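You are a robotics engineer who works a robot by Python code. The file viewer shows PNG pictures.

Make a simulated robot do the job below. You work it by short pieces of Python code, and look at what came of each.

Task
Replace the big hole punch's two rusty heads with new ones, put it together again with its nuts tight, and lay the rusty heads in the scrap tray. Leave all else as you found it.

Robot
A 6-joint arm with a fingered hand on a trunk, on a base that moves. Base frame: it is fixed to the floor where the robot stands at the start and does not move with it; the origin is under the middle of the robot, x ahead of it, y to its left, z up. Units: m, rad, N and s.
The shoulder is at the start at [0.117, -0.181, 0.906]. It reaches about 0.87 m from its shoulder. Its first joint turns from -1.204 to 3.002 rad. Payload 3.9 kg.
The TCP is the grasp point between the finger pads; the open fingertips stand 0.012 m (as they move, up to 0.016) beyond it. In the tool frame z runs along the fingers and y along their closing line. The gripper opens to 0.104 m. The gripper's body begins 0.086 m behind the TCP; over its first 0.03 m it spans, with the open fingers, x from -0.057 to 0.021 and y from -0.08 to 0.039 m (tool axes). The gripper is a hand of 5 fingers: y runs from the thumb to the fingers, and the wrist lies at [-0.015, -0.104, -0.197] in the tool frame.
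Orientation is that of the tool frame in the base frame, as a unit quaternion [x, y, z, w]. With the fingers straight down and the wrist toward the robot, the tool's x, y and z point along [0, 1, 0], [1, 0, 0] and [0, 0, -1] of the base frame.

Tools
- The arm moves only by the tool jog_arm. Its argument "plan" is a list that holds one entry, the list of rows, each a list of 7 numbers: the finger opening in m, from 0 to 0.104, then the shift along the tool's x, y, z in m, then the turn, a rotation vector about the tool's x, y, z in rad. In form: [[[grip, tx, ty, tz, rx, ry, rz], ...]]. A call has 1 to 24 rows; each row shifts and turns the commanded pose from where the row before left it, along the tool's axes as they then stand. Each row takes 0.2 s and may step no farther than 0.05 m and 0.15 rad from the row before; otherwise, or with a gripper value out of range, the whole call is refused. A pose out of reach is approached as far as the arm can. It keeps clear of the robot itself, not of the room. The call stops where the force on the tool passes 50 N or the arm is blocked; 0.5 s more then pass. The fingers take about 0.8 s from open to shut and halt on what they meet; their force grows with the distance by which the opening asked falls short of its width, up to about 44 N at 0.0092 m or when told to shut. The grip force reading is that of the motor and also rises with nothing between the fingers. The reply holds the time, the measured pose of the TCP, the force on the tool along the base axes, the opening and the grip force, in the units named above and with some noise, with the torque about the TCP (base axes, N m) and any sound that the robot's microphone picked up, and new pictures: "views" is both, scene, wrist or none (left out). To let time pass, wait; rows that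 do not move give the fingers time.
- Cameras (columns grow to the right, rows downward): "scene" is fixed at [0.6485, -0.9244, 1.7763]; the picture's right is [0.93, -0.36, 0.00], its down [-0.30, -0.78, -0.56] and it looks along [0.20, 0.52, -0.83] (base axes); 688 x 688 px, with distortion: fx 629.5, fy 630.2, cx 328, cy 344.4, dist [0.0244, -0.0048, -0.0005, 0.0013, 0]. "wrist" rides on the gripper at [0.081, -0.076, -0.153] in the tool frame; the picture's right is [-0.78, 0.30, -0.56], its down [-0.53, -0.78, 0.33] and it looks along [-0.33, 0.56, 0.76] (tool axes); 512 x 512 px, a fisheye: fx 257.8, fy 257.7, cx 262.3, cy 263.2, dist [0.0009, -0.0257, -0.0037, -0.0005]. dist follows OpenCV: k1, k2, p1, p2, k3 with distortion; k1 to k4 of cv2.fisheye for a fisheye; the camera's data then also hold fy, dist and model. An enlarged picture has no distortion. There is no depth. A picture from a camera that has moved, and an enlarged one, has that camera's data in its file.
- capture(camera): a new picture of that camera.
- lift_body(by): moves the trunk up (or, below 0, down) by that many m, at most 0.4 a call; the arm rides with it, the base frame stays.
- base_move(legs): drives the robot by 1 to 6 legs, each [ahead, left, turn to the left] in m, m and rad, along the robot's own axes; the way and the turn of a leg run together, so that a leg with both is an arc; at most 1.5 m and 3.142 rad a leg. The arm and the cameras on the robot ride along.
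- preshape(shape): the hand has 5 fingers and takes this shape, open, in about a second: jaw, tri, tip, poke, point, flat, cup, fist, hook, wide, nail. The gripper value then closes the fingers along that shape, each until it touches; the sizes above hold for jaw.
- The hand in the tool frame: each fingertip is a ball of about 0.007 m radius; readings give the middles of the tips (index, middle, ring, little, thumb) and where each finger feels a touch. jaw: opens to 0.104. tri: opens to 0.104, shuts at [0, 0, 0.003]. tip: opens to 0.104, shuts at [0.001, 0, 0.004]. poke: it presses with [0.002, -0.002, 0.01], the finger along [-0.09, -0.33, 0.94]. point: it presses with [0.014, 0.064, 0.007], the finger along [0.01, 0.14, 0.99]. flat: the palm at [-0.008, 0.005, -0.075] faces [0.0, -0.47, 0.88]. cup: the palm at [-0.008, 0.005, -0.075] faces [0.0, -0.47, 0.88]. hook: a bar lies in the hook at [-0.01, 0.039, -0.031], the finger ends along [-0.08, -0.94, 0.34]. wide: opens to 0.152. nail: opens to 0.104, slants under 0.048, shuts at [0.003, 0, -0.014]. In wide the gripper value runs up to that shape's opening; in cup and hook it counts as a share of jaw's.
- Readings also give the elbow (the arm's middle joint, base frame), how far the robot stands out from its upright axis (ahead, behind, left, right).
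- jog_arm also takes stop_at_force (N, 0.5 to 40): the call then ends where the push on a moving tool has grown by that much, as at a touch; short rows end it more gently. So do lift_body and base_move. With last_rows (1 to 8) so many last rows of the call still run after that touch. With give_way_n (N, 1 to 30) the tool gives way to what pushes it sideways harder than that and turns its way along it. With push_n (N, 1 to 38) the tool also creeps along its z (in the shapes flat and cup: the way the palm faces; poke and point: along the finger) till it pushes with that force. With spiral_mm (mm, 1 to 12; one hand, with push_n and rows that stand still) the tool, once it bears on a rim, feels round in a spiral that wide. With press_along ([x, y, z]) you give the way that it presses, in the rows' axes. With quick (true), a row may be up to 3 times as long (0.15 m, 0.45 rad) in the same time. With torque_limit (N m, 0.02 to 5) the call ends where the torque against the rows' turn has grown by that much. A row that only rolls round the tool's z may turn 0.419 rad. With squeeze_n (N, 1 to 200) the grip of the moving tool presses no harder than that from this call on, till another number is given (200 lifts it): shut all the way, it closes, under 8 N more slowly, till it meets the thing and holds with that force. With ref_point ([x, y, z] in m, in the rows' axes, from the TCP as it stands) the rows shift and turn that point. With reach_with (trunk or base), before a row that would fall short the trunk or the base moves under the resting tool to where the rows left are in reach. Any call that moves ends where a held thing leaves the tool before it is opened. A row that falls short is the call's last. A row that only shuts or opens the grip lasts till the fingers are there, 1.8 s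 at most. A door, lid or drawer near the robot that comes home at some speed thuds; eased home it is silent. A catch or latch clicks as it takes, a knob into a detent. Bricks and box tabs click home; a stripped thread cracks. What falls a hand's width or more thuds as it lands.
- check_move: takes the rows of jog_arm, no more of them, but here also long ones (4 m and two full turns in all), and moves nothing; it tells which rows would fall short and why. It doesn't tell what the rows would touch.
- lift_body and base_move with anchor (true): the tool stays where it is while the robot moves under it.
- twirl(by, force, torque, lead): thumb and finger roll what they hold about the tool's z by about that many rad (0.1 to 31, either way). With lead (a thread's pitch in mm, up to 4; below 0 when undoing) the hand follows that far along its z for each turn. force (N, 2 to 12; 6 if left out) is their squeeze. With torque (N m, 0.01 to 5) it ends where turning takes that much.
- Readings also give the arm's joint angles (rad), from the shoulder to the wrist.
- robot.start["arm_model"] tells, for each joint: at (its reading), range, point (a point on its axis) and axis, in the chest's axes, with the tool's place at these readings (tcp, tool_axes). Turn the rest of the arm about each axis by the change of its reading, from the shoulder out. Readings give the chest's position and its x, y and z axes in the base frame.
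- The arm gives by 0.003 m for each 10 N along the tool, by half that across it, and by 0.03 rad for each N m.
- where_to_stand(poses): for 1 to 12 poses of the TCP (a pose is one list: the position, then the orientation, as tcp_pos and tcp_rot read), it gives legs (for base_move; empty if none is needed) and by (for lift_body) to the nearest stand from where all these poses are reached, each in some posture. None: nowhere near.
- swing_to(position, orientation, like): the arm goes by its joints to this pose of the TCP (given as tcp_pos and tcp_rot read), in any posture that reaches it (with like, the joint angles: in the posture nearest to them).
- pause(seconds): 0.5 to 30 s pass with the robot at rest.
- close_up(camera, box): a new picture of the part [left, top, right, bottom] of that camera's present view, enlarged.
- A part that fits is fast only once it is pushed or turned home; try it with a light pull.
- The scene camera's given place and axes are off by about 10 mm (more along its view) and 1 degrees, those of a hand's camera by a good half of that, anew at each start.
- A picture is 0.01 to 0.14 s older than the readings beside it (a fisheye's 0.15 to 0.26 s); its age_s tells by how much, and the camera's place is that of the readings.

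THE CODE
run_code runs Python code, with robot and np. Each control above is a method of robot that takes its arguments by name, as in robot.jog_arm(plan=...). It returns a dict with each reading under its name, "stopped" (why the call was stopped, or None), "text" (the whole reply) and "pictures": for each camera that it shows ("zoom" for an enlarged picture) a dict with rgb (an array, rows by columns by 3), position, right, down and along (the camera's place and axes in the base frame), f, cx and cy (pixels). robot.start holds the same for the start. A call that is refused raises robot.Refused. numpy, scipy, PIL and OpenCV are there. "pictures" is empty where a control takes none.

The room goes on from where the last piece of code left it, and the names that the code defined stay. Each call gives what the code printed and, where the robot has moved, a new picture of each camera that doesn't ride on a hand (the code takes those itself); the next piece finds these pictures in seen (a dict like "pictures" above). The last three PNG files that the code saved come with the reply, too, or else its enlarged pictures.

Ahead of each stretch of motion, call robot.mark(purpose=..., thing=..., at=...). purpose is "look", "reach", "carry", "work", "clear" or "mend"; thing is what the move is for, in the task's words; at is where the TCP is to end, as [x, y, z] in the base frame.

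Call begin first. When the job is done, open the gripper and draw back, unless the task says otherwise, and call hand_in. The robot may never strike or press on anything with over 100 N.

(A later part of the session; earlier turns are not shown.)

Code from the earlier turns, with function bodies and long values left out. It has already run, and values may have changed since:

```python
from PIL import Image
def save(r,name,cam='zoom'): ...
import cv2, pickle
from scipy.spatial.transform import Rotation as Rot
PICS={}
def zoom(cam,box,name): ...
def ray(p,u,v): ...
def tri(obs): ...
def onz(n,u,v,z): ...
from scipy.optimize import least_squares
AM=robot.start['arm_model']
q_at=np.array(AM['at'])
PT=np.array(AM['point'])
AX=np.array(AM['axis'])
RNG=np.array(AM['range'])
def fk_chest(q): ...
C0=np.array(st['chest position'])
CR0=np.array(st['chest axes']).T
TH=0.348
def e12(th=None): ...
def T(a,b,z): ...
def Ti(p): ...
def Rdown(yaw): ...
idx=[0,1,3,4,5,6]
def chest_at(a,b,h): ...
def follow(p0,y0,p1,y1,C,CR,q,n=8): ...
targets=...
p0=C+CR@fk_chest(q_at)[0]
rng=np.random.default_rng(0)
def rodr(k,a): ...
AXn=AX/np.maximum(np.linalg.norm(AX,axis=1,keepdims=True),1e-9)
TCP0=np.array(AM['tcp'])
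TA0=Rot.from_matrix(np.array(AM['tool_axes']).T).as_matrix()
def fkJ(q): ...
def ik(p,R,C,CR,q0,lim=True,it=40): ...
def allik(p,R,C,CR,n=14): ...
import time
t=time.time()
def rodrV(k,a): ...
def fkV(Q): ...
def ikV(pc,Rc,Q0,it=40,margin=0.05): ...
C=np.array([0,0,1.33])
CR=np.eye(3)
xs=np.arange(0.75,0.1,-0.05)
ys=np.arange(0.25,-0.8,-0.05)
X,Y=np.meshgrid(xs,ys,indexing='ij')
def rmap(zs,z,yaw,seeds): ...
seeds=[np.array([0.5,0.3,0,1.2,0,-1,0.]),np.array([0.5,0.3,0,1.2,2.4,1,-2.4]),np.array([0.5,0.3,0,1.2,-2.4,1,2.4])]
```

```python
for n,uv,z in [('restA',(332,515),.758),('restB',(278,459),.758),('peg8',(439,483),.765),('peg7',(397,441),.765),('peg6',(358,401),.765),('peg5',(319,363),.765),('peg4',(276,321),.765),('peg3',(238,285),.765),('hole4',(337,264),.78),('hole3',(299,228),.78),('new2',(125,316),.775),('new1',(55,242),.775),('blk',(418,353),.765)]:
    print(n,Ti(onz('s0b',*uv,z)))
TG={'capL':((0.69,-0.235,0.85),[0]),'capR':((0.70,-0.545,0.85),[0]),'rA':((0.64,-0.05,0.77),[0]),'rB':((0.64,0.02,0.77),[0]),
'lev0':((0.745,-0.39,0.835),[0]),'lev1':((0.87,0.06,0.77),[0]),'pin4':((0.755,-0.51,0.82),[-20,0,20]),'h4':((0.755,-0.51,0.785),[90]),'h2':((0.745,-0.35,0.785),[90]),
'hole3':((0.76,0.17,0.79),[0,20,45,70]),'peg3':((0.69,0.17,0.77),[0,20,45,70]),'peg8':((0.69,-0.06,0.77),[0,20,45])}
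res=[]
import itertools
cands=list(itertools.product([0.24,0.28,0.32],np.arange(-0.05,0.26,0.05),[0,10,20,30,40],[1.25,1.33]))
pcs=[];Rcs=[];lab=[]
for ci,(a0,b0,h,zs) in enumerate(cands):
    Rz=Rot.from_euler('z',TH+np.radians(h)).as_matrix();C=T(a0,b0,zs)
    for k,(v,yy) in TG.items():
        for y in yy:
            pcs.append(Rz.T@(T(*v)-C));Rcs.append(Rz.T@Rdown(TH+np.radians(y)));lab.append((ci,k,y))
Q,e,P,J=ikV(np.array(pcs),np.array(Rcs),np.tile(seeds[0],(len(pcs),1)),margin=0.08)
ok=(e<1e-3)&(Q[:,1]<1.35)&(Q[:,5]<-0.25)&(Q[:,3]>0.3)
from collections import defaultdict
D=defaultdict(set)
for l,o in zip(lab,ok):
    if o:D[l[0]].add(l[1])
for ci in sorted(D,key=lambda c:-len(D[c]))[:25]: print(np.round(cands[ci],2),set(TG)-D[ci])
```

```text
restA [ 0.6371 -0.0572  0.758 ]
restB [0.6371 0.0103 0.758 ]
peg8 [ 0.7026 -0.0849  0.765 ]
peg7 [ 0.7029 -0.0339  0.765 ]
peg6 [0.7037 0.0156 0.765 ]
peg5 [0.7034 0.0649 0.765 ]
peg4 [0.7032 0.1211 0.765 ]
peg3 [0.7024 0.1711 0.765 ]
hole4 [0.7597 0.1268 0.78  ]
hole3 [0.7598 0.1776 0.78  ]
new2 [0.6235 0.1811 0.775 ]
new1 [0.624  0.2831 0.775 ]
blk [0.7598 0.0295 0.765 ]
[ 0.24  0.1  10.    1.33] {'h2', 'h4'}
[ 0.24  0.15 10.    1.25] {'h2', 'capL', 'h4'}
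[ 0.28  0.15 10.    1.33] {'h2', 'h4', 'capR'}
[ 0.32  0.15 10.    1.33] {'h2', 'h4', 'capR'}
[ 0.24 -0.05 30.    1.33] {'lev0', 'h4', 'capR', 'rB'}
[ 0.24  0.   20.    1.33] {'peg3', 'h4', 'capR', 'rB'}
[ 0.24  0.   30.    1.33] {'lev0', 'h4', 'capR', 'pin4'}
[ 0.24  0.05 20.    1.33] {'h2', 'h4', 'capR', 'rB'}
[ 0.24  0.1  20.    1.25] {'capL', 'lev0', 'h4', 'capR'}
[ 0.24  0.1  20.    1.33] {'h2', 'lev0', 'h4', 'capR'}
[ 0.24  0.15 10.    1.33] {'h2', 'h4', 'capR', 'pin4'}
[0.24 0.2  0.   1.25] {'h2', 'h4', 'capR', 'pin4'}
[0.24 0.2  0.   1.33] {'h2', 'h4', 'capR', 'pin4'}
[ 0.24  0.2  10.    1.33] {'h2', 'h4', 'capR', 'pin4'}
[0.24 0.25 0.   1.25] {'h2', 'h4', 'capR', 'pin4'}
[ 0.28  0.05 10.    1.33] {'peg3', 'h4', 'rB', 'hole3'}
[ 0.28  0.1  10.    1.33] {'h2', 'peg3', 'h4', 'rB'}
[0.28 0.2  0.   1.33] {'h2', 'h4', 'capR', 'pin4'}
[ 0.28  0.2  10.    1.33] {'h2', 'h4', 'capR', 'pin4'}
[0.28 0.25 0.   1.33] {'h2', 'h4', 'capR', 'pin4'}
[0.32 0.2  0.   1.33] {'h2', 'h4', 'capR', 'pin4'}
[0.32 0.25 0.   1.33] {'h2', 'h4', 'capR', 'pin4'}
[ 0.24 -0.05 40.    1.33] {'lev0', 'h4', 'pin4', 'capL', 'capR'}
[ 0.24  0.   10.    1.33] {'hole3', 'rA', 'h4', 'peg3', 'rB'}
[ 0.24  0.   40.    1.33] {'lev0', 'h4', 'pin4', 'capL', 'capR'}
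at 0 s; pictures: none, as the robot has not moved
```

```python
LOG=[]
def upd(r,show=True):
    global cur
    cur=r;LOG.append({k:v for k,v in r.items() if k!='pictures'})
    if show:
        p=np.array(r['tcp_pos']);R=Rot.from_quat(r['tcp_rot']).as_matrix()
        print('t',r['clock'],'stopped',r['stopped'],'| tcp',p,'tab',Ti(p),'yaw %.1f'%np.degrees(np.arctan2(R[1,1],R[0,1])-TH),'z',R[:,2].round(3),'| F',r['force'],'T',r['ft_torque'],'| grip',r['grip_width'],r['grip_force'],'| q',r['joint angles'])
        known=('clock','tcp_pos','tcp_rot','force:','ft_torque','grip_width','grip_force','shape','fingertips','joint angles','elbow','trunk travel','robot x','stands out','chest ')
        for l in r['text'].split('\n'):
            if not l.startswith(known): print('   >',l)
    return r
cur=robot.start
SHOTS={}
def shot(name,cam='wrist',savepng=True):
    r=robot.capture(camera=cam);p=r['pictures'][cam];p['cam']=cam;p['tcp']=np.array(cur['tcp_pos']);p['rot']=np.array(cur['tcp_rot']);PICS[name]=p
    if savepng: Image.fromarray(p['rgb']).save(name+'.png')
    return p
shot('w0',savepng=False)
robot.mark(purpose='reach',thing="the hole punch's left red cap",at=[0.722,0.015,0.85])
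r=upd(robot.lift_body(by=0.39));print(r['text'])
shot('w1');
```

```text
t 5.4 stopped None | tcp [ 0.3657 -0.246   1.4075] tab [ 0.2599 -0.356   1.4075] yaw -19.8 z [ 0.004  0.004 -1.   ] | F [0.1, -0.8, 0.0] T [0.02, -0.01, -0.03] | grip 0.1034 0.0 | q [0.244, 2.564, 0.0, 1.946, -0.717, 0.864, -2.878]
clock: 5.4
tcp_pos: [0.3657, -0.246, 1.4075]
tcp_rot: [0.706, 0.708, 0.003, 0.0]
force: [0.1, -0.8, 0.0]
ft_torque: [0.02, -0.01, -0.03]
grip_width: 0.1034
grip_force: 0.0
shape: jaw
fingertips: [[0.0062, 0.0573, 0.0027], [-0.0104, 0.0591, 0.0043], [-0.0275, 0.059, 0.0007], [-0.0429, 0.0564, -0.0198], [0.0006, -0.0589, 0.0014]]
joint angles: [0.244, 2.564, 0.0, 1.946, -0.717, 0.864, -2.878]
elbow: [-0.0256, -0.361, 1.6158]
trunk travel left (down, up): [-0.44, 0.017]
robot x, y, heading: [-0.0005, -0.0025, -0.001]
stands out: [0.441, 0.284, 0.284, 0.438]
chest position: [-0.0301, -0.0044, 1.3363]
chest axes: [[1.0, 0.0, -0.0009], [0.0, 1.0, 0.0029], [0.0009, -0.0029, 1.0]]
at 5 s; pictures: scene, w1.png
```

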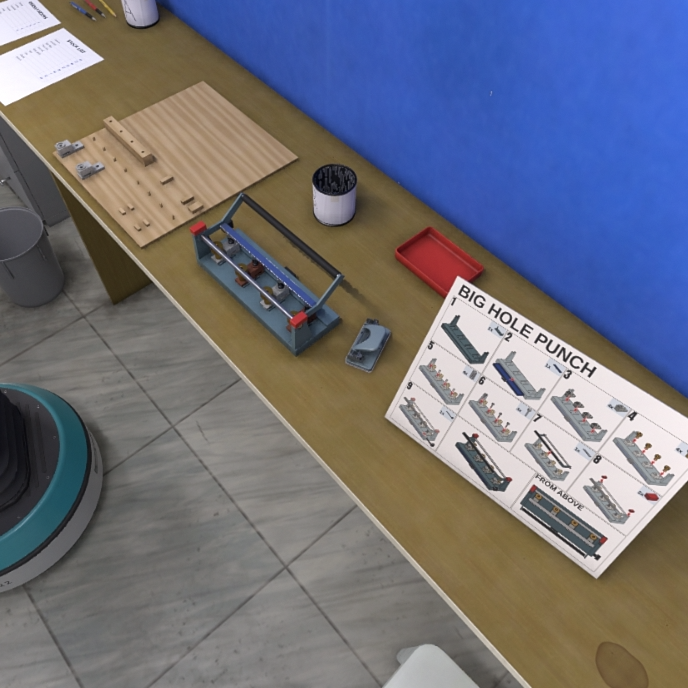

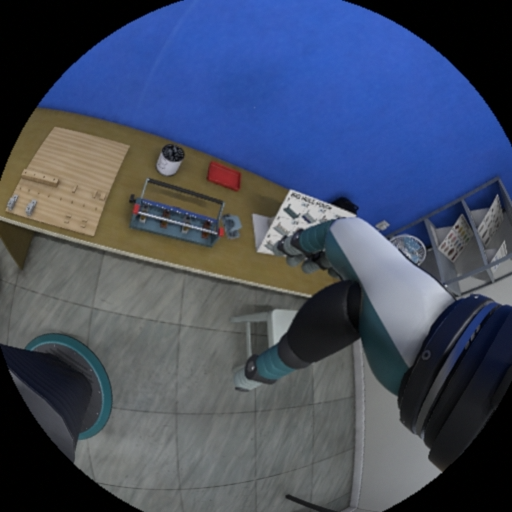

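```python
p=zoom('wrist',[120,150,250,280],'w1a')
p=zoom('wrist',[5,120,135,250],'w1b')
COFF=np.array([-0.0296,-0.002,1.3363])
TG={'capL':((0.69,-0.235,0.85),[0]),'capR':((0.70,-0.545,0.85),[0]),'rA':((0.637,-0.06,0.77),[0,20,45]),'rB':((0.637,0.005,0.77),[0,20,45]),
'lev0':((0.745,-0.39,0.835),[0]),'lev1':((0.86,0.06,0.77),[0]),'pin4':((0.755,-0.51,0.82),[-20,0,20]),'nut4':((0.725,-0.51,0.80),[-20,0,20]),
'hole3':((0.76,0.17,0.79),[0,20,45,70]),'peg3':((0.70,0.165,0.77),[0,20,45,70]),'peg8':((0.70,-0.09,0.77),[0,20,45])}
cands=list(itertools.product([0.22,0.25,0.28,0.31],np.arange(0.0,0.26,0.025),[-10,-5,0,5,10,15,20,25]))
pcs=[];Rcs=[];lab=[]
for ci,(a0,b0,h) in enumerate(cands):
    Rz=Rot.from_euler('z',TH+np.radians(h)).as_matrix();C=T(a0,b0,0)+Rz@COFF
    for k,(v,yy) in TG.items():
        for y in yy:
            pcs.append(Rz.T@(T(*v)-C));Rcs.append(Rz.T@Rdown(TH+np.radians(y)));lab.append((ci,k,y))
Q,e,P,J=ikV(np.array(pcs),np.array(Rcs),np.tile(seeds[0],(len(pcs),1)),margin=0.0)
sv=np.linalg.svd(J,compute_uv=False)[:,-1]
marg=np.minimum((Q[:,1]+0.40)*0.4,sv*2.0);marg[e>1e-3]=-e[e>1e-3]
D=defaultdict(dict)
for l,m in zip(lab,marg): D[l[0]][l[1]]=max(D[l[0]].get(l[1],-9),m)
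for ci in sorted(D,key=lambda c:-sorted(D[c].values())[0])[:12]: print(np.round(cands[ci],3),{k:round(v,3) for k,v in sorted(D[ci].items(),key=lambda kv:kv[1])[:5]})
```

```text
[ 0.22   0.075 20.   ] {'capR': np.float64(0.058), 'nut4': np.float64(0.062), 'pin4': np.float64(0.066), 'lev0': np.float64(0.082), 'peg3': np.float64(0.099)}
[ 0.25   0.075 20.   ] {'nut4': np.float64(0.058), 'capR': np.float64(0.062), 'pin4': np.float64(0.065), 'lev0': np.float64(0.066), 'peg3': np.float64(0.084)}
[ 0.22   0.075 15.   ] {'capR': np.float64(0.058), 'pin4': np.float64(0.068), 'peg3': np.float64(0.07), 'nut4': np.float64(0.072), 'lev1': np.float64(0.08)}
[ 0.22  0.05 20.  ] {'capR': np.float64(0.057), 'nut4': np.float64(0.071), 'pin4': np.float64(0.077), 'peg3': np.float64(0.081), 'lev0': np.float64(0.092)}
[ 0.25   0.075 15.   ] {'peg3': np.float64(0.055), 'capR': np.float64(0.066), 'nut4': np.float64(0.074), 'hole3': np.float64(0.076), 'pin4': np.float64(0.08)}
[ 0.22  0.05 15.  ] {'peg3': np.float64(0.053), 'lev1': np.float64(0.058), 'capR': np.float64(0.07), 'hole3': np.float64(0.074), 'nut4': np.float64(0.085)}
[ 0.25  0.1  15.  ] {'capR': np.float64(0.049), 'nut4': np.float64(0.064), 'pin4': np.float64(0.065), 'peg3': np.float64(0.076), 'lev0': np.float64(0.088)}
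[ 0.25  0.1  10.  ] {'capR': np.float64(0.044), 'peg3': np.float64(0.047), 'pin4': np.float64(0.062), 'hole3': np.float64(0.065), 'nut4': np.float64(0.069)}
[ 0.31   0.125 10.   ] {'peg3': np.float64(0.04), 'capR': np.float64(0.054), 'hole3': np.float64(0.058), 'nut4': np.float64(0.065), 'pin4': np.float64(0.071)}
[ 0.22   0.025 20.   ] {'capR': np.float64(0.039), 'peg3': np.float64(0.063), 'lev1': np.float64(0.077), 'nut4': np.float64(0.081), 'hole3': np.float64(0.086)}
[ 0.28  0.1  20.  ] {'lev0': np.float64(0.038), 'capR': np.float64(0.045), 'pin4': np.float64(0.053), 'capL': np.float64(0.053), 'nut4': np.float64(0.056)}
[ 0.25  0.05 15.  ] {'peg3': np.float64(0.037), 'capR': np.float64(0.058), 'hole3': np.float64(0.059), 'nut4': np.float64(0.083), 'lev1': np.float64(0.089)}
at 5 s; pictures: w1a.png, w1b.png
```

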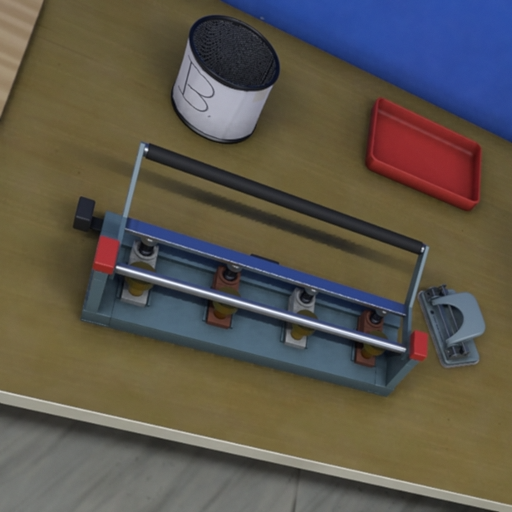

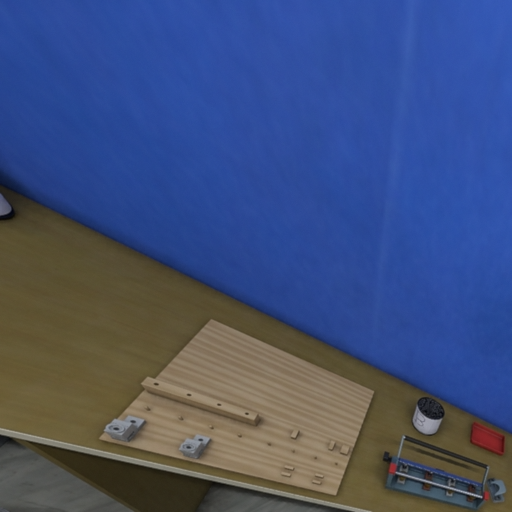

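```python
pts={
'base_near_left':[('w0a',99,320),('w1a',81,320)],
'base_near_right':[('w0a',358,432),('w1a',385,395)],
'capL':[('w0a',134,222),('w1a',106,253)],
'capR':[('w0a',403,370),('w1a',420,345)],
'handleL':[('w0a',166,128),('w1a',143,144)],
'handleR':[('w0a',407,288),('w1a',428,247)],
'board_nr':[('w0b',367,435),('w1b',335,494)],
'board_fr':[('w0b',431,298),('w1b',374,392)],
'hole4':[('w0b',179,242),('w1b',247,414)],
'hole3':[('w0b',111,206),('w1b',219,405)],
}
for k,v in pts.items():
    X,e=tri(v);print(k,X,Ti(X),e)
Rz=Rot.from_euler('z',TH+np.radians(20)).as_matrix();B=T(0.24,0.065,0);C=B+Rz@COFF
print(B,TH+np.radians(20))
for k,(v,yy) in TG.items():
    for y in yy:
        q,e=ik(T(*v),Rdown(TH+np.radians(y)),C,Rz,seeds[0]);print(k,y,q[idx].round(2),round(e,4),Ti(C+Rz@fkJ(q)[3][2]).round(2))
```

```text
base_near_left [ 0.6884 -0.0095  0.7487] [ 0.6439 -0.2437  0.7487] [0.0009, 0.0009]
base_near_right [ 0.8082 -0.2989  0.747 ] [ 0.6578 -0.5566  0.747 ] [0.001, 0.001]
capL [ 0.7058 -0.0092  0.8513] [ 0.6604 -0.2493  0.8513] [0.0014, 0.0014]
capR [ 0.8229 -0.2879  0.8463] [ 0.6754 -0.5513  0.8463] [0.0006, 0.0006]
handleL [0.813  0.0255 0.8711] [ 0.773  -0.2533  0.8711] [0.0013, 0.0013]
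handleR [ 0.9235 -0.2419  0.8687] [ 0.7856 -0.5423  0.8687] [0.0012, 0.0012]
board_nr [0.5896 0.0727 0.7556] [ 0.579  -0.1327  0.7556] [0.0036, 0.0036]
board_fr [0.9923 0.2239 0.7478] [ 1.0092 -0.1279  0.7478] [0.0019, 0.0019]
hole4 [0.6513 0.3353 0.7809] [0.7266 0.0931 0.7809] [0.0026, 0.0026]
hole3 [0.6347 0.3826 0.7788] [0.7271 0.1432 0.7788] [0.0026, 0.0026]
[0.2034 0.1429 0.    ] 0.6970658503988658
capL 0 [-0.54  0.8   1.92  0.2  -0.8   0.87] 0.0 [ 0.3  -0.36  1.12]
capR 0 [-0.52  1.27  1.01  2.12 -0.4  -0.71] 0.0 [ 0.4  -0.41  1.24]
rA 0 [-0.34 -0.03  1.79 -0.3  -0.86  0.45] 0.0 [ 0.23 -0.12  1.01]
rA 20 [-0.35  0.09  1.85  0.07 -0.85  0.03] 0.0 [ 0.24 -0.16  1.02]
rA 45 [-0.32  0.26  1.86  0.52 -0.94 -0.46] 0.0 [ 0.27 -0.21  1.02]
rB 0 [-0.27 -0.23  1.72 -0.47 -0.84  0.42] 0.0 [ 0.23 -0.05  1.02]
rB 20 [-0.27 -0.12  1.8  -0.09 -0.88 -0.04] 0.0 [ 0.24 -0.08  1.01]
rB 45 [-0.24  0.03  1.83  0.33 -1.01 -0.51] 0.0 [ 0.27 -0.13  1.01]
lev0 0 [-0.47  1.04  1.47  0.75 -0.44  0.52] 0.0 [ 0.36 -0.39  1.18]
lev1 0 [ 0.47 -0.08  0.82 -0.44 -0.72  0.61] 0.0 [ 0.47 -0.02  1.06]
pin4 -20 [-0.21  0.98  1.04  0.88 -0.48  0.4 ] 0.0 [ 0.39 -0.36  1.15]
pin4 0 [-0.08  1.03  0.86  1.53 -0.57 -0.54] 0.0 [ 0.42 -0.36  1.17]
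pin4 20 [ 0.73  0.94  0.03  1.51 -1.07 -1.58] 0.0311 [ 0.54 -0.3   1.21]
nut4 -20 [-0.32  0.97  1.08  0.84 -0.4   0.49] 0.0 [ 0.37 -0.37  1.15]
nut4 0 [-0.21  1.03  0.92  1.63 -0.49 -0.55] 0.0 [ 0.4  -0.37  1.17]
nut4 20 [-0.14  1.03  0.82  1.95 -0.79 -1.13] 0.0181 [ 0.41 -0.37  1.16]
hole3 0 [ 0.27 -0.37  1.08 -0.77 -0.85  0.71] 0.0 [0.37 0.05 1.05]
hole3 20 [ 0.25 -0.32  1.19 -0.4  -0.83  0.16] 0.0 [0.38 0.03 1.04]
hole3 45 [ 0.29 -0.23  1.25  0.05 -0.96 -0.45] 0.0 [0.4  0.01 1.04]
hole3 70 [ 0.4  -0.14  1.16  0.38 -1.15 -0.93] 0.0 [ 0.44 -0.01  1.05]
peg3 0 [ 0.09 -0.4   1.21 -0.86 -0.8   0.71] 0.0201 [0.32 0.04 1.04]
peg3 20 [ 0.08 -0.39  1.33 -0.47 -0.78  0.13] 0.0 [0.32 0.03 1.03]
peg3 45 [ 0.12 -0.3   1.4  -0.01 -0.94 -0.49] 0.0 [0.34 0.01 1.03]
peg3 70 [ 0.21 -0.2   1.36  0.32 -1.16 -0.94] 0.0 [ 0.38 -0.01  1.03]
peg8 0 [-0.19  0.12  1.67 -0.16 -0.88  0.47] 0.0 [ 0.29 -0.15  1.01]
peg8 20 [-0.21  0.24  1.71  0.21 -0.85  0.04] 0.0 [ 0.3  -0.19  1.02]
peg8 45 [-0.16  0.38  1.69  0.67 -0.93 -0.5 ] 0.0 [ 0.33 -0.22  1.03]
at 5 s; pictures: none, as the robot has not moved
```

```python
TG={'capL':((0.665,-0.245,0.85),[0]),'capR':((0.678,-0.55,0.85),[0]),'capRup':((0.678,-0.55,0.92),[0]),'rA':((0.612,-0.08,0.77),[0,20,45]),'rB':((0.612,-0.015,0.77),[0,20,45]),
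'lev0':((0.72,-0.395,0.835),[0]),'lev1':((0.84,0.04,0.77),[0]),'pin4':((0.735,-0.515,0.82),[0]),'nut4':((0.70,-0.515,0.80),[0]),'nut4up':((0.70,-0.515,0.9),[0]),'nut2':((0.695,-0.355,0.80),[0]),
'hole3':((0.733,0.15,0.79),[0,20,45,70]),'peg4':((0.677,0.095,0.77),[0,20,45,70]),'peg8':((0.677,-0.11,0.77),[0,20,45])}
cands=list(itertools.product([0.16,0.19,0.22,0.25],np.arange(-0.05,0.16,0.025),[0,5,10,15,20,25]))
pcs=[];Rcs=[];lab=[]
for ci,(a0,b0,h) in enumerate(cands):
    Rz=Rot.from_euler('z',TH+np.radians(h)).as_matrix();C=T(a0,b0,0)+Rz@COFF
    for k,(v,yy) in TG.items():
        for y in yy:
            pcs.append(Rz.T@(T(*v)-C));Rcs.append(Rz.T@Rdown(TH+np.radians(y)));lab.append((ci,k,y))
Q,e,P,J=ikV(np.array(pcs),np.array(Rcs),np.tile(seeds[0],(len(pcs),1)),margin=0.0)
sv=np.linalg.svd(J,compute_uv=False)[:,-1]
marg=np.minimum((Q[:,1]+0.40)*0.6,sv*2.0);marg[e>1e-3]=-e[e>1e-3]
D=defaultdict(dict)
for l,m in zip(lab,marg): D[l[0]][l[1]]=max(D[l[0]].get(l[1],-9),m)
for ci in sorted(D,key=lambda c:-sorted(D[c].values())[0])[:12]: print(np.round(cands[ci],3),{k:round(float(v),3) for k,v in sorted(D[ci].items(),key=lambda kv:kv[1])[:6]})
def report(a0,b0,h):
    Rz=Rot.from_euler('z',TH+np.radians(h)).as_matrix();B=T(a0,b0,0);C=B+Rz@COFF
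    print(B,TH+np.radians(h))
    for k,(v,yy) in TG.items():
        for y in yy:
            q,e=ik(T(*v),Rdown(TH+np.radians(y)),C,Rz,seeds[0]);print(k,y,q[idx].round(2),round(e,4),Ti(C+Rz@fkJ(q)[3][2]).round(2),np.linalg.svd(fkJ(q)[2])[1][-1].round(3))
report(0.21,0.04,15)
```

```text
[ 0.22  0.05 10.  ] {'capRup': 0.063, 'pin4': 0.064, 'hole3': 0.069, 'nut4': 0.075, 'capR': 0.079, 'lev1': 0.08}
[ 0.22   0.025 10.   ] {'hole3': 0.046, 'capRup': 0.047, 'lev1': 0.059, 'peg4': 0.07, 'capR': 0.082, 'nut4up': 0.085}
[0.25  0.075 5.   ] {'hole3': 0.033, 'pin4': 0.049, 'nut4': 0.068, 'peg4': 0.071, 'capR': 0.078, 'capRup': 0.079}
[ 0.25   0.075 10.   ] {'capRup': 0.033, 'pin4': 0.063, 'nut4up': 0.067, 'nut4': 0.069, 'capR': 0.072, 'hole3': 0.074}
[0.22 0.05 5.  ] {'hole3': 0.03, 'lev1': 0.031, 'pin4': 0.044, 'peg4': 0.058, 'nut4': 0.071, 'capR': 0.085}
[ 0.19  0.05 15.  ] {'pin4': 0.027, 'lev1': 0.047, 'capRup': 0.05, 'nut4': 0.057, 'capR': 0.068, 'nut4up': 0.073}
[ 0.25  0.1  15.  ] {'capRup': 0.025, 'pin4': 0.026, 'nut4up': 0.033, 'nut4': 0.047, 'capR': 0.057, 'lev0': 0.074}
[ 0.25  0.05 10.  ] {'capRup': 0.01, 'hole3': 0.048, 'nut4up': 0.055, 'capR': 0.071, 'nut4': 0.078, 'peg4': 0.08}
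[ 0.22  0.   10.  ] {'capRup': 0.009, 'lev1': 0.02, 'hole3': 0.026, 'peg4': 0.042, 'rB': 0.083, 'capR': 0.084}
[0.25 0.05 5.  ] {'hole3': 0.008, 'peg4': 0.039, 'lev1': 0.065, 'capRup': 0.076, 'pin4': 0.084, 'nut4': 0.088}
[ 0.19   0.025 15.   ] {'lev1': -0.001, 'capRup': 0.016, 'pin4': 0.069, 'nut4up': 0.07, 'capR': 0.072, 'nut4': 0.074}
[ 0.22   0.075 10.   ] {'pin4': -0.002, 'nut4': 0.045, 'capR': 0.065, 'capRup': 0.068, 'nut4up': 0.083, 'hole3': 0.094}
[0.1838 0.1092 0.    ] 0.6097993877991494
capL 0 [-0.32  0.57  1.9   0.23 -0.96  0.54] 0.0 [ 0.25 -0.32  1.06] 0.083
capR 0 [-0.29  1.14  1.12  1.56 -0.5  -0.37] 0.0 [ 0.33 -0.43  1.2 ] 0.033
capRup 0 [-0.9   1.71  1.16  2.86 -0.27 -0.99] 0.0058 [ 0.4  -0.44  1.34] 0.005
rA 0 [-0.26 -0.11  1.74 -0.3  -0.86  0.32] 0.0 [ 0.2  -0.11  1.01] 0.08
rA 20 [-0.26  0.    1.8   0.07 -0.9  -0.11] 0.0 [ 0.21 -0.15  1.01] 0.089
rA 45 [-0.21  0.16  1.8   0.49 -1.03 -0.58] 0.0 [ 0.24 -0.19  1.01] 0.088
rB 0 [-0.21 -0.3   1.66 -0.48 -0.82  0.32] 0.0 [ 0.2  -0.05  1.02] 0.072
rB 20 [-0.21 -0.2   1.74 -0.1  -0.89 -0.16] 0.0 [ 0.21 -0.08  1.01] 0.087
rB 45 [-0.16 -0.06  1.77  0.31 -1.07 -0.62] 0.0 [ 0.24 -0.12  1.01] 0.093
lev0 0 [-0.21  0.86  1.47  0.71 -0.67  0.28] 0.0 [ 0.32 -0.38  1.12] 0.058
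lev1 0 [ 0.61 -0.14  0.57 -0.53 -0.62  0.66] 0.0 [ 0.46 -0.03  1.09] 0.044
pin4 0 [ 0.13  0.9   0.87  1.24 -0.67 -0.46] 0.0 [ 0.39 -0.37  1.14] 0.035
nut4 0 [-0.05  0.93  0.98  1.3  -0.58 -0.41] 0.0 [ 0.35 -0.38  1.14] 0.035
nut4up 0 [-0.53  1.34  1.38  1.41 -0.36  0.08] 0.0 [ 0.34 -0.45  1.26] 0.024
nut2 0 [-0.25  0.73  1.51  0.53 -0.66  0.35] 0.0 [ 0.29 -0.35  1.09] 0.063
hole3 0 [ 0.32 -0.4   0.96 -0.83 -0.8   0.72] 0.0179 [0.35 0.02 1.06] 0.062
hole3 20 [ 0.31 -0.39  1.08 -0.45 -0.78  0.13] 0.0 [0.35 0.02 1.05] 0.067
hole3 45 [ 0.36 -0.31  1.13  0.01 -0.93 -0.5 ] 0.0 [ 0.37 -0.    1.05] 0.087
hole3 70 [ 0.48 -0.22  1.03  0.33 -1.11 -0.99] 0.0 [ 0.42 -0.02  1.06] 0.084
peg4 0 [ 0.08 -0.4   1.25 -0.76 -0.78  0.56] 0.0106 [0.28 0.01 1.04] 0.063
peg4 20 [ 0.08 -0.37  1.36 -0.35 -0.81 -0.02] 0.0 [ 0.29 -0.    1.03] 0.073
peg4 45 [ 0.13 -0.27  1.41  0.08 -0.99 -0.59] 0.0 [ 0.31 -0.03  1.02] 0.092
peg4 70 [ 0.23 -0.17  1.34  0.38 -1.2  -1.02] 0.0 [ 0.35 -0.05  1.03] 0.101
peg8 0 [-0.1   0.03  1.6  -0.17 -0.88  0.34] 0.0 [ 0.27 -0.14  1.01] 0.084
peg8 20 [-0.1   0.14  1.64  0.2  -0.9  -0.1 ] 0.0 [ 0.28 -0.18  1.01] 0.089
peg8 45 [-0.04  0.27  1.61  0.62 -1.02 -0.61] 0.0 [ 0.3  -0.21  1.02] 0.087
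at 5 s; pictures: none, as the robot has not moved
```

```python
TG={'capL':((0.665,-0.245,0.85),[0]),'capLup':((0.665,-0.245,0.95),[0]),'capR':((0.678,-0.55,0.85),[0]),'capRup':((0.678,-0.55,0.89),[0]),'rA':((0.612,-0.08,0.77),[0,20,45]),'rB':((0.612,-0.015,0.77),[0,20,45]),
'lev0':((0.72,-0.395,0.835),[0]),'lev0up':((0.72,-0.395,0.91),[0]),'lev1':((0.84,0.04,0.77),[0]),'pin4':((0.735,-0.515,0.82),[-40,-20,0]),'pin4up':((0.735,-0.515,0.89),[-40,-20,0]),'nut4':((0.70,-0.515,0.80),[-40,-20,0]),'nut4up':((0.70,-0.515,0.88),[-40,-20,0]),'nut2':((0.695,-0.355,0.80),[0]),
'hole3':((0.733,0.15,0.79),[0,20,45,70,90]),'peg4':((0.677,0.095,0.77),[0,20,45,70,90]),'peg8':((0.677,-0.11,0.77),[0,20,45])}
cands=list(itertools.product([0.19,0.21,0.23,0.25,0.27],np.arange(-0.025,0.11,0.025),[0,4,8,12,16]))
pcs=[];Rcs=[];lab=[]
for ci,(a0,b0,h) in enumerate(cands):
    Rz=Rot.from_euler('z',TH+np.radians(h)).as_matrix();C=T(a0,b0,0)+Rz@COFF
    for k,(v,yy) in TG.items():
        for y in yy:
            pcs.append(Rz.T@(T(*v)-C));Rcs.append(Rz.T@Rdown(TH+np.radians(y)));lab.append((ci,k,y))
Q,e,P,J=ikV(np.array(pcs),np.array(Rcs),np.tile(seeds[0],(len(pcs),1)),margin=0.0)
sv=np.linalg.svd(J,compute_uv=False)[:,-1]
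marg=np.minimum((Q[:,1]+0.40)*0.6,sv*2.0);marg[e>1e-3]=-e[e>1e-3]
D=defaultdict(dict)
for l,m in zip(lab,marg): D[l[0]][l[1]]=max(D[l[0]].get(l[1],-9),m)
for ci in sorted(D,key=lambda c:-sorted(D[c].values())[0])[:8]: print(np.round(cands[ci],3),{k:round(float(v),3) for k,v in sorted(D[ci].items(),key=lambda kv:kv[1])[:6]})
report(0.235,0.05,9)
```

```text
[0.23 0.05 8.  ] {'hole3': 0.074, 'capRup': 0.082, 'capR': 0.083, 'lev1': 0.084, 'peg4': 0.102, 'capLup': 0.106}
[ 0.21  0.05 12.  ] {'capRup': 0.073, 'capR': 0.074, 'lev1': 0.075, 'capLup': 0.091, 'hole3': 0.093, 'lev0up': 0.109}
[0.23  0.075 8.   ] {'capR': 0.069, 'capRup': 0.078, 'capLup': 0.092, 'lev1': 0.097, 'hole3': 0.097, 'pin4': 0.111}
[0.25  0.075 8.   ] {'capLup': 0.068, 'capR': 0.075, 'capRup': 0.076, 'hole3': 0.085, 'lev0up': 0.1, 'lev1': 0.108}
[0.23  0.075 4.   ] {'hole3': 0.065, 'capR': 0.067, 'lev1': 0.075, 'capRup': 0.085, 'peg4': 0.097, 'pin4': 0.106}
[0.27 0.1  4.  ] {'capR': 0.064, 'hole3': 0.065, 'capLup': 0.07, 'capRup': 0.077, 'lev1': 0.09, 'peg4': 0.108}
[ 0.23  0.05 12.  ] {'capRup': 0.062, 'capLup': 0.068, 'capR': 0.071, 'lev0up': 0.083, 'lev1': 0.103, 'hole3': 0.107}
[0.25 0.05 8.  ] {'hole3': 0.061, 'capRup': 0.071, 'capR': 0.079, 'lev1': 0.086, 'capLup': 0.09, 'peg4': 0.09}
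[0.2039 0.1271 0.    ] 0.5050796326794896
capL 0 [-0.26  0.47  1.92  0.24 -1.01  0.37] 0.0 [ 0.25 -0.28  1.04] 0.085
capLup 0 [-0.28  0.73  2.19  0.37 -1.21  0.59] 0.0 [ 0.27 -0.35  1.09] 0.047
capR 0 [-0.11  1.05  1.11  1.41 -0.64 -0.43] 0.0 [ 0.33 -0.41  1.17] 0.04
capRup 0 [-0.28  1.2   1.26  1.48 -0.57 -0.28] 0.0 [ 0.32 -0.43  1.22] 0.037
rA 0 [-0.28 -0.19  1.76 -0.28 -0.85  0.16] 0.0 [ 0.2  -0.07  1.02] 0.08
rA 20 [-0.27 -0.07  1.82  0.09 -0.93 -0.26] 0.0 [ 0.21 -0.11  1.01] 0.09
rA 45 [-0.21  0.08  1.82  0.48 -1.09 -0.7 ] 0.0 [ 0.24 -0.16  1.01] 0.089
rB 0 [-0.25 -0.38  1.68 -0.47 -0.79  0.16] 0.0 [ 0.21 -0.01  1.03] 0.07
rB 20 [-0.23 -0.28  1.76 -0.09 -0.9  -0.32] 0.0 [ 0.21 -0.04  1.02] 0.087
rB 45 [-0.17 -0.14  1.78  0.29 -1.11 -0.75] 0.0 [ 0.24 -0.09  1.01] 0.093
lev0 0 [-0.1   0.77  1.48  0.7  -0.76  0.13] 0.0 [ 0.31 -0.35  1.1 ] 0.065
lev0up 0 [-0.22  1.    1.69  0.77 -0.8   0.36] 0.0 [ 0.3  -0.4   1.16] 0.057
lev1 0 [ 0.56 -0.23  0.64 -0.56 -0.63  0.58] 0.0 [ 0.45 -0.02  1.08] 0.048
pin4 -40 [ 0.15  0.7   1.03  0.29 -0.77  0.73] 0.0 [ 0.37 -0.33  1.09] 0.066
pin4 -20 [ 0.14  0.77  1.02  0.69 -0.68  0.18] 0.0 [ 0.37 -0.35  1.11] 0.051
pin4 0 [ 0.24  0.83  0.87  1.14 -0.74 -0.52] 0.0 [ 0.39 -0.36  1.13] 0.038
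pin4up -40 [ 0.04  0.85  1.3   0.4  -0.95  0.83] 0.0 [ 0.35 -0.37  1.12] 0.07
pin4up -20 [-0.01  0.94  1.29  0.73 -0.78  0.39] 0.0 [ 0.34 -0.39  1.14] 0.057
pin4up 0 [ 0.05  0.99  1.18  1.16 -0.78 -0.24] 0.0 [ 0.35 -0.39  1.16] 0.049
nut4 -40 [ 0.01  0.72  1.11  0.29 -0.72  0.82] 0.0 [ 0.34 -0.34  1.09] 0.065
nut4 -20 [-0.01  0.79  1.1   0.69 -0.6   0.26] 0.0 [ 0.33 -0.36  1.11] 0.049
nut4 0 [ 0.07  0.86  0.98  1.21 -0.66 -0.49] 0.0 [ 0.36 -0.37  1.12] 0.04
nut4up -40 [-0.16  0.93  1.41  0.42 -0.88  0.98] 0.0 [ 0.31 -0.39  1.14] 0.065
nut4up -20 [-0.23  1.03  1.4   0.73 -0.67  0.55] 0.0 [ 0.31 -0.41  1.16] 0.05
nut4up 0 [-0.18  1.09  1.31  1.24 -0.64 -0.14] 0.0 [ 0.32 -0.42  1.18] 0.044
nut2 0 [-0.17  0.65  1.53  0.55 -0.73  0.19] 0.0 [ 0.29 -0.33  1.07] 0.069
hole3 0 [ 0.24 -0.4   1.03 -0.89 -0.77  0.62] 0.0874 [0.35 0.02 1.05] 0.06
hole3 20 [ 0.24 -0.4   1.13 -0.48 -0.78  0.01] 0.0608 [0.35 0.02 1.05] 0.066
hole3 45 [ 0.31 -0.4   1.17 -0.03 -0.94 -0.6 ] 0.0007 [0.37 0.02 1.06] 0.088
hole3 70 [ 0.43 -0.32  1.07  0.27 -1.15 -1.05] 0.0 [ 0.41 -0.    1.06] 0.088
hole3 90 [ 0.58 -0.27  0.85  0.41 -1.28 -1.37] 0.0 [ 0.46 -0.01  1.09] 0.06
peg4 0 [ 0.01 -0.4   1.3  -0.79 -0.74  0.43] 0.0693 [0.28 0.01 1.03] 0.059
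peg4 20 [ 0.02 -0.4   1.4  -0.37 -0.8  -0.16] 0.0373 [0.29 0.01 1.03] 0.071
peg4 45 [ 0.09 -0.36  1.44  0.05 -1.01 -0.71] 0.0 [ 0.31 -0.    1.03] 0.093
peg4 70 [ 0.2  -0.26  1.36  0.31 -1.24 -1.11] 0.0 [ 0.35 -0.03  1.03] 0.103
peg4 90 [ 0.32 -0.22  1.22  0.43 -1.41 -1.4 ] 0.0 [ 0.39 -0.04  1.04] 0.095
peg8 0 [-0.1  -0.05  1.62 -0.17 -0.88  0.2 ] 0.0 [ 0.27 -0.11  1.01] 0.084
peg8 20 [-0.09  0.06  1.66  0.2  -0.94 -0.23] 0.0 [ 0.27 -0.15  1.01] 0.09
peg8 45 [-0.02  0.18  1.63  0.59 -1.09 -0.71] 0.0 [ 0.3  -0.18  1.01] 0.09
at 5 s; pictures: none, as the robot has not moved
```

```python
def leg_to(a0,b0,hdeg):
    x,y,h=cur['robot x, y, heading'];B=T(a0,b0,0);H=TH+np.radians(hdeg);th=H-h
    d=np.array([[np.cos(h),np.sin(h)],[-np.sin(h),np.cos(h)]])@(B[:2]-[x,y])
    V=np.eye(2) if abs(th)<1e-4 else np.array([[np.sin(th),-(1-np.cos(th))],[1-np.cos(th),np.sin(th)]])/th
    v=np.linalg.solve(V,d);return [float(v[0]),float(v[1]),float(th)]
leg=leg_to(0.23,0.05,10);print(leg)
r=upd(robot.base_move(legs=[leg]));print(r['robot x, y, heading'],Ti(np.r_[r['robot x, y, heading'][:2],0]),r['chest position'],r['chest axes'])
shot('w2');
```

```text
[0.22849752248919497, 0.07296515855025203, 0.523532925199433]
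t 8.2 stopped None | tcp [0.6411 0.0981 1.4091] tab [ 0.6361 -0.1264  1.4091] yaw 10.2 z [-0.003  0.002 -1.   ] | F [-0.4, 0.1, 0.4] T [-0.03, 0.0, -0.01] | grip 0.1038 0.0 | q [0.243, 2.567, 0.0, 1.943, -0.712, 0.869, -2.883]
[0.198, 0.1263, 0.524] [0.2292 0.0512 0.    ] [0.1776, 0.1103, 1.3359] [[0.8662, 0.4996, -0.001], [-0.4996, 0.8662, 0.003], [0.0024, -0.0021, 1.0]]
at 8 s; pictures: scene, w2.png
```

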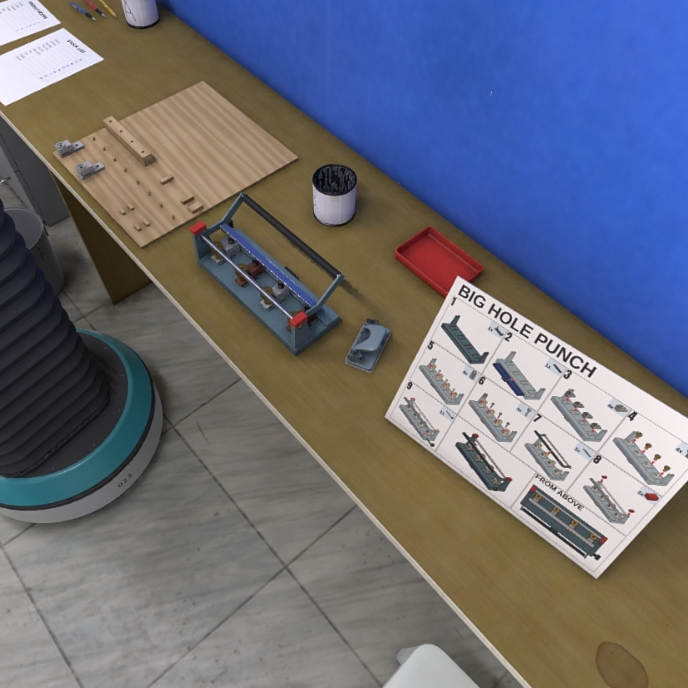

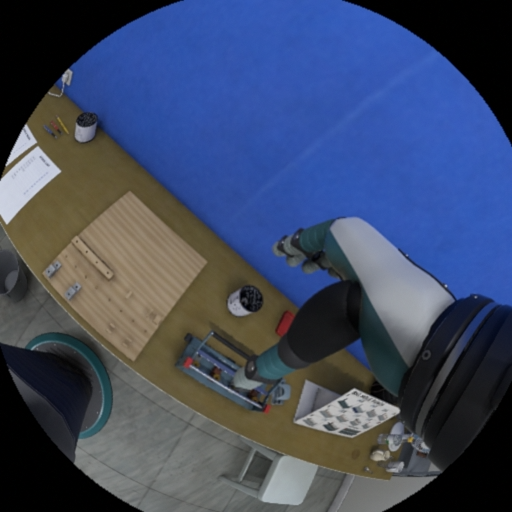

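```python
p=zoom('wrist',[165,315,275,425],'w2a')
p=zoom('wrist',[85,260,185,360],'w2b')
def quat(R): return [float(x) for x in Rot.from_matrix(R).as_quat()]
def chest(): return np.array(cur['chest position']),np.array(cur['chest axes']).T
tp=T(0.662,-0.246,0.96);tR=Rdown(TH+np.radians(2.4))
q,e=ik(tp,tR,*chest(),seeds[0]);print(q,e)
r=upd(robot.swing_to(position=[float(x) for x in tp],orientation=quat(tR),like=[float(x) for x in q]))
shot('w3');
```

```text
[-0.3783  0.919   0.      2.2197  0.423  -1.1079  0.7225] 2.652553897924916e-06
t 14.3 stopped None | tcp [ 0.7068 -0.0051  0.9596] tab [ 0.6627 -0.2458  0.9596] yaw 2.6 z [ 0.001  0.002 -1.   ] | F [-0.1, 0.1, -0.4] T [0.03, 0.04, -0.03] | grip 0.1038 0.1 | q [-0.386, 0.922, 0.0, 2.229, 0.417, -1.105, 0.728]
at 14 s; pictures: scene, w2a.png, w2b.png, w3.png
```

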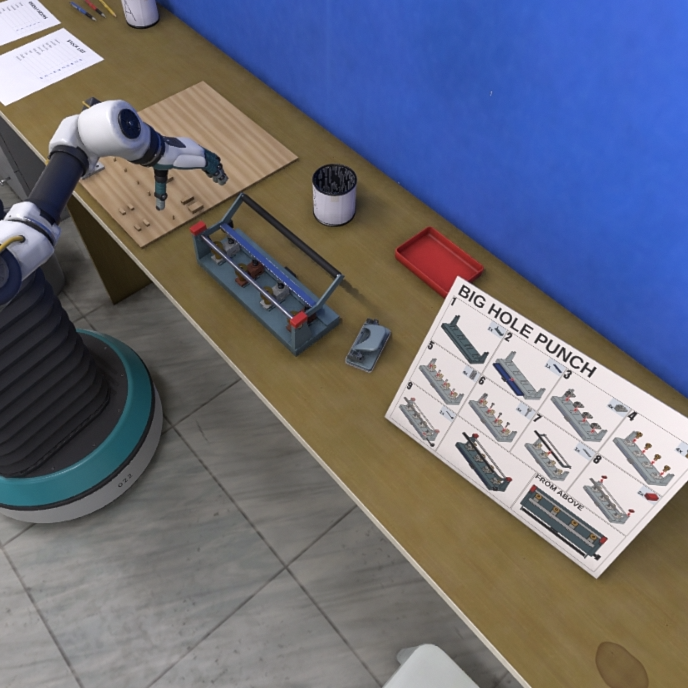

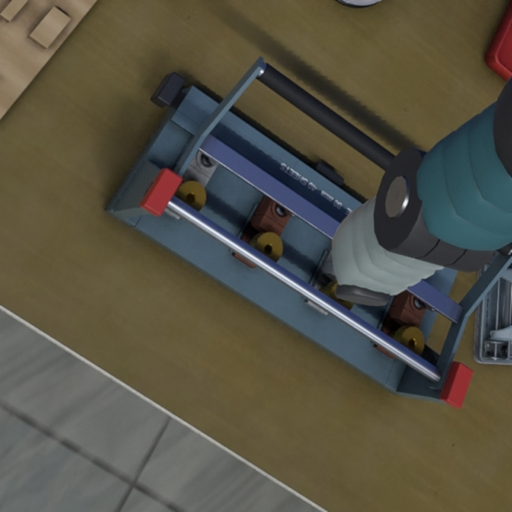

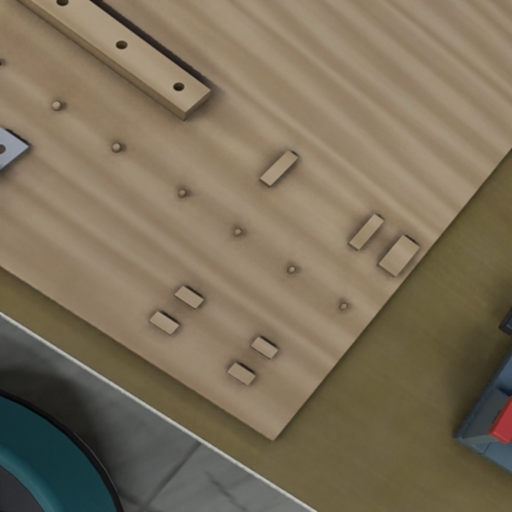

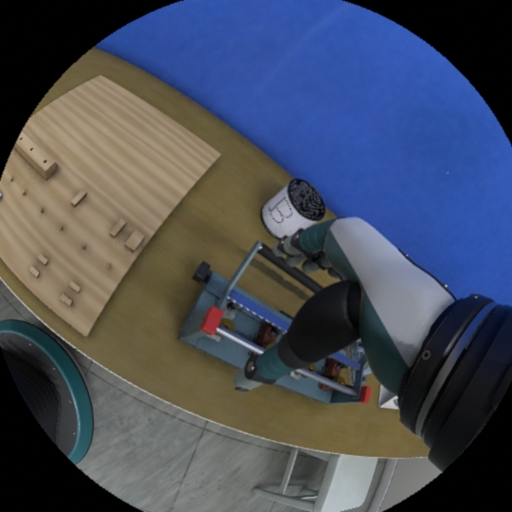

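```python
p=zoom('wrist',[170,265,260,355],'w3a');print(p['f'])
p=zoom('wrist',[295,335,385,425],'w3b');print(p['f'])
p=zoom('wrist',[25,205,155,345],'w3c');print(p['f'])
```

```text
1334.7
972.0
492.3
at 14 s; pictures: w3a.png, w3b.png, w3c.png
```

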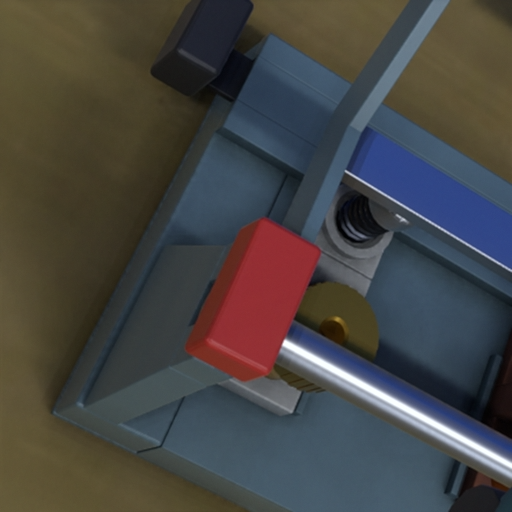

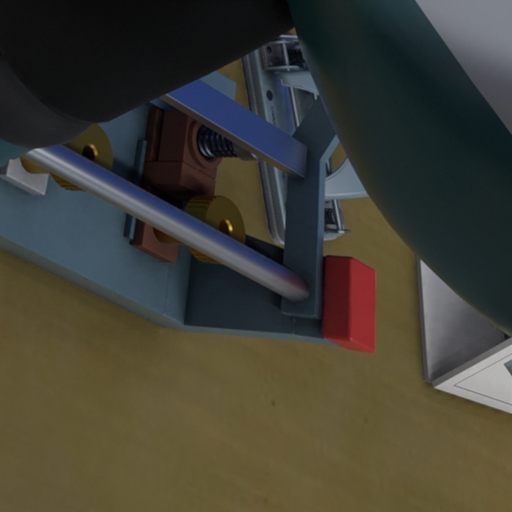

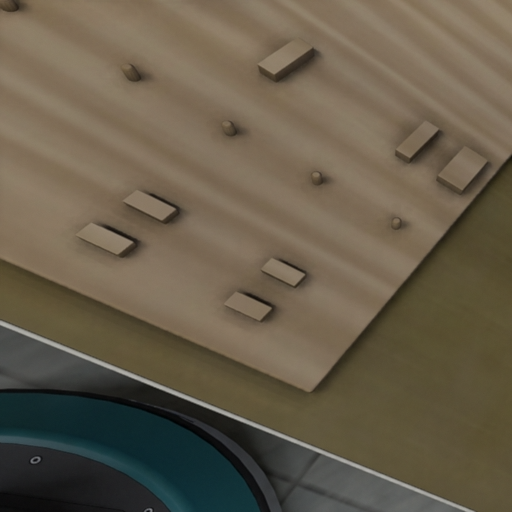

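```python
r=upd(robot.preshape(shape='tip'));print(r['fingertips'])
shot('w4',savepng=False)
p=zoom('wrist',[190,200,400,410],'w4a')
p=zoom('scene',[135,125,255,245],'s4a')
p=zoom('wrist',[170,265,260,355],'w4b')
```

```text
t 15.2 stopped None | tcp [ 0.7068 -0.005   0.9598] tab [ 0.6627 -0.2457  0.9598] yaw 2.6 z [ 0.002  0.003 -1.   ] | F [-0.4, 0.5, -0.3] T [-0.01, 0.01, -0.05] | grip 0.1032 0.1 | q [-0.386, 0.922, 0.0, 2.229, 0.415, -1.105, 0.728]
[[-0.0002, 0.0577, 0.0039], [-0.0098, -0.0033, -0.0457], [-0.0255, -0.0064, -0.0511], [-0.0372, -0.0092, -0.0561], [0.0006, -0.0589, 0.0014]]
at 15 s; pictures: scene, w4a.png, s4a.png, w4b.png
```

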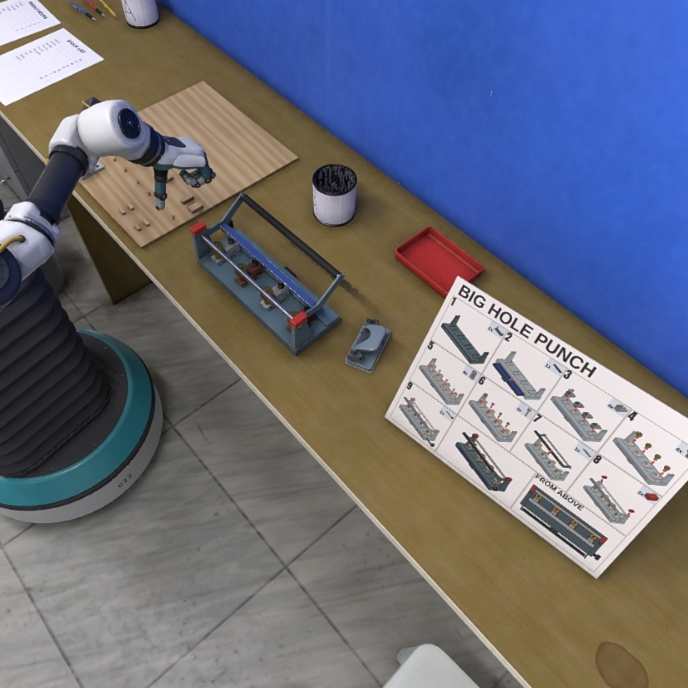

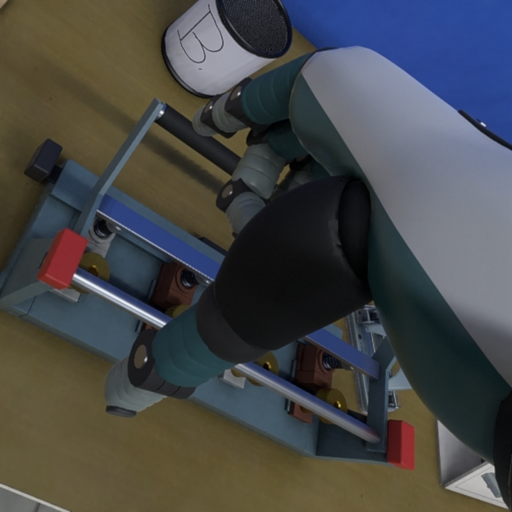

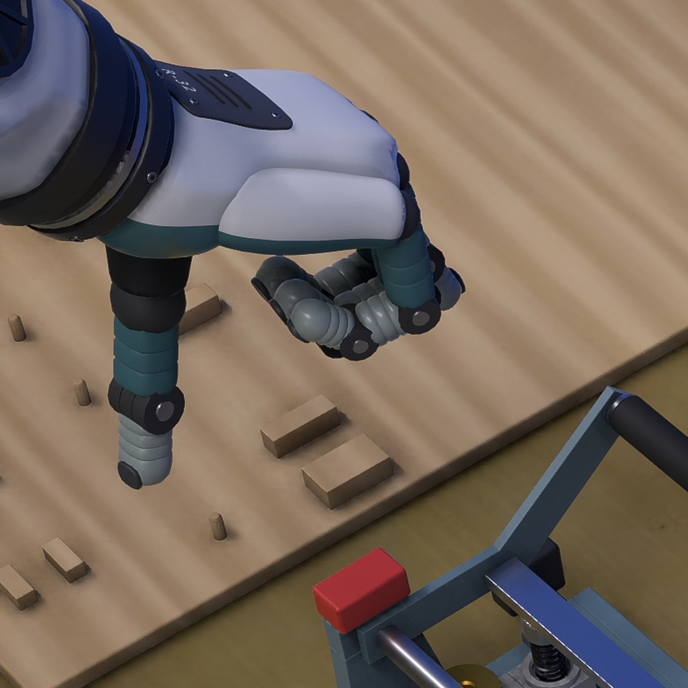

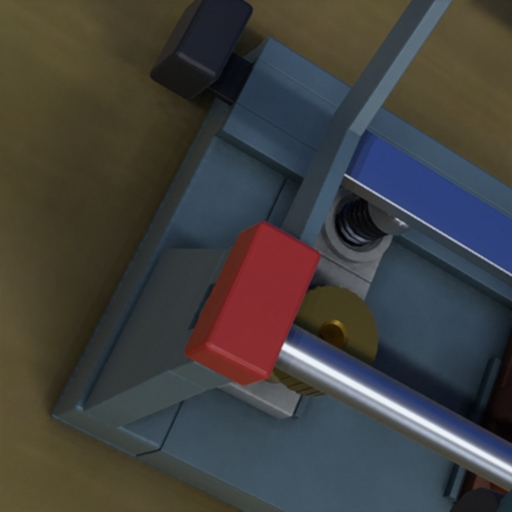

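```python
from PIL import ImageDraw
def proj0(p,X):
    X=np.atleast_2d(X)-p['position'];M=np.stack([p['right'],p['down'],p['along']]);c=X@M.T
    return np.stack([p['f']*c[:,0]/c[:,2]+p['cx'],p['f']*c[:,1]/c[:,2]+p['cy']],1),c[:,2]
def pose():
    return np.array(cur['tcp_pos']),Rot.from_quat(cur['tcp_rot']).as_matrix()
def tips_world():
    p,R=pose();return p+np.array(cur['fingertips'])@R.T
for nm,cam,box in [('w4t','wrist',[215,340,295,420]),('w4i','wrist',[255,210,335,290]),('s4t','scene',[135,140,225,230])]:
    p=zoom(cam,box,nm);im=Image.fromarray(p['rgb']);d=ImageDraw.Draw(im)
    uv,dep=proj0(p,tips_world())
    for (u,v),z in zip(uv,dep):
        rr=p['f']*0.007/z;d.ellipse([u-rr,v-rr,u+rr,v+rr],outline=(255,255,0))
    im.save(nm+'.png');print(uv[[0,4]],p['f'])
for n in ('w3a','w4b'): print({k:v for k,v in PICS[n].items() if k!='rgb'})
```

```text
[[ 389.3275 -436.5047]
 [ 153.374   271.5771]] 1270.9
[[ 158.5825  284.271 ]
 [-135.9648 1168.1894]] 1586.5
[[543.959  330.5595]
 [148.3608 553.4532]] 4822.8
{'position': array([0.6035, 0.0408, 1.1137]), 'right': array([ 0.5702, -0.6046,  0.5562]), 'down': array([-0.5109, -0.7911, -0.3362]), 'along': array([ 0.6433, -0.0925, -0.76  ]), 'f': 1334.7, 'cx': 523.6, 'cy': -9.2, 'age_s': 0.199, 'cam': 'wrist'}
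{'position': array([0.6034, 0.0408, 1.1138]), 'right': array([ 0.5699, -0.6044,  0.5567]), 'down': array([-0.5104, -0.7913, -0.3367]), 'along': array([ 0.644 , -0.0923, -0.7594]), 'f': 1334.7, 'cx': 523.6, 'cy': -9.2, 'age_s': 0.201, 'cam': 'wrist'}
at 15 s; pictures: w4t.png, w4i.png, s4t.png
```

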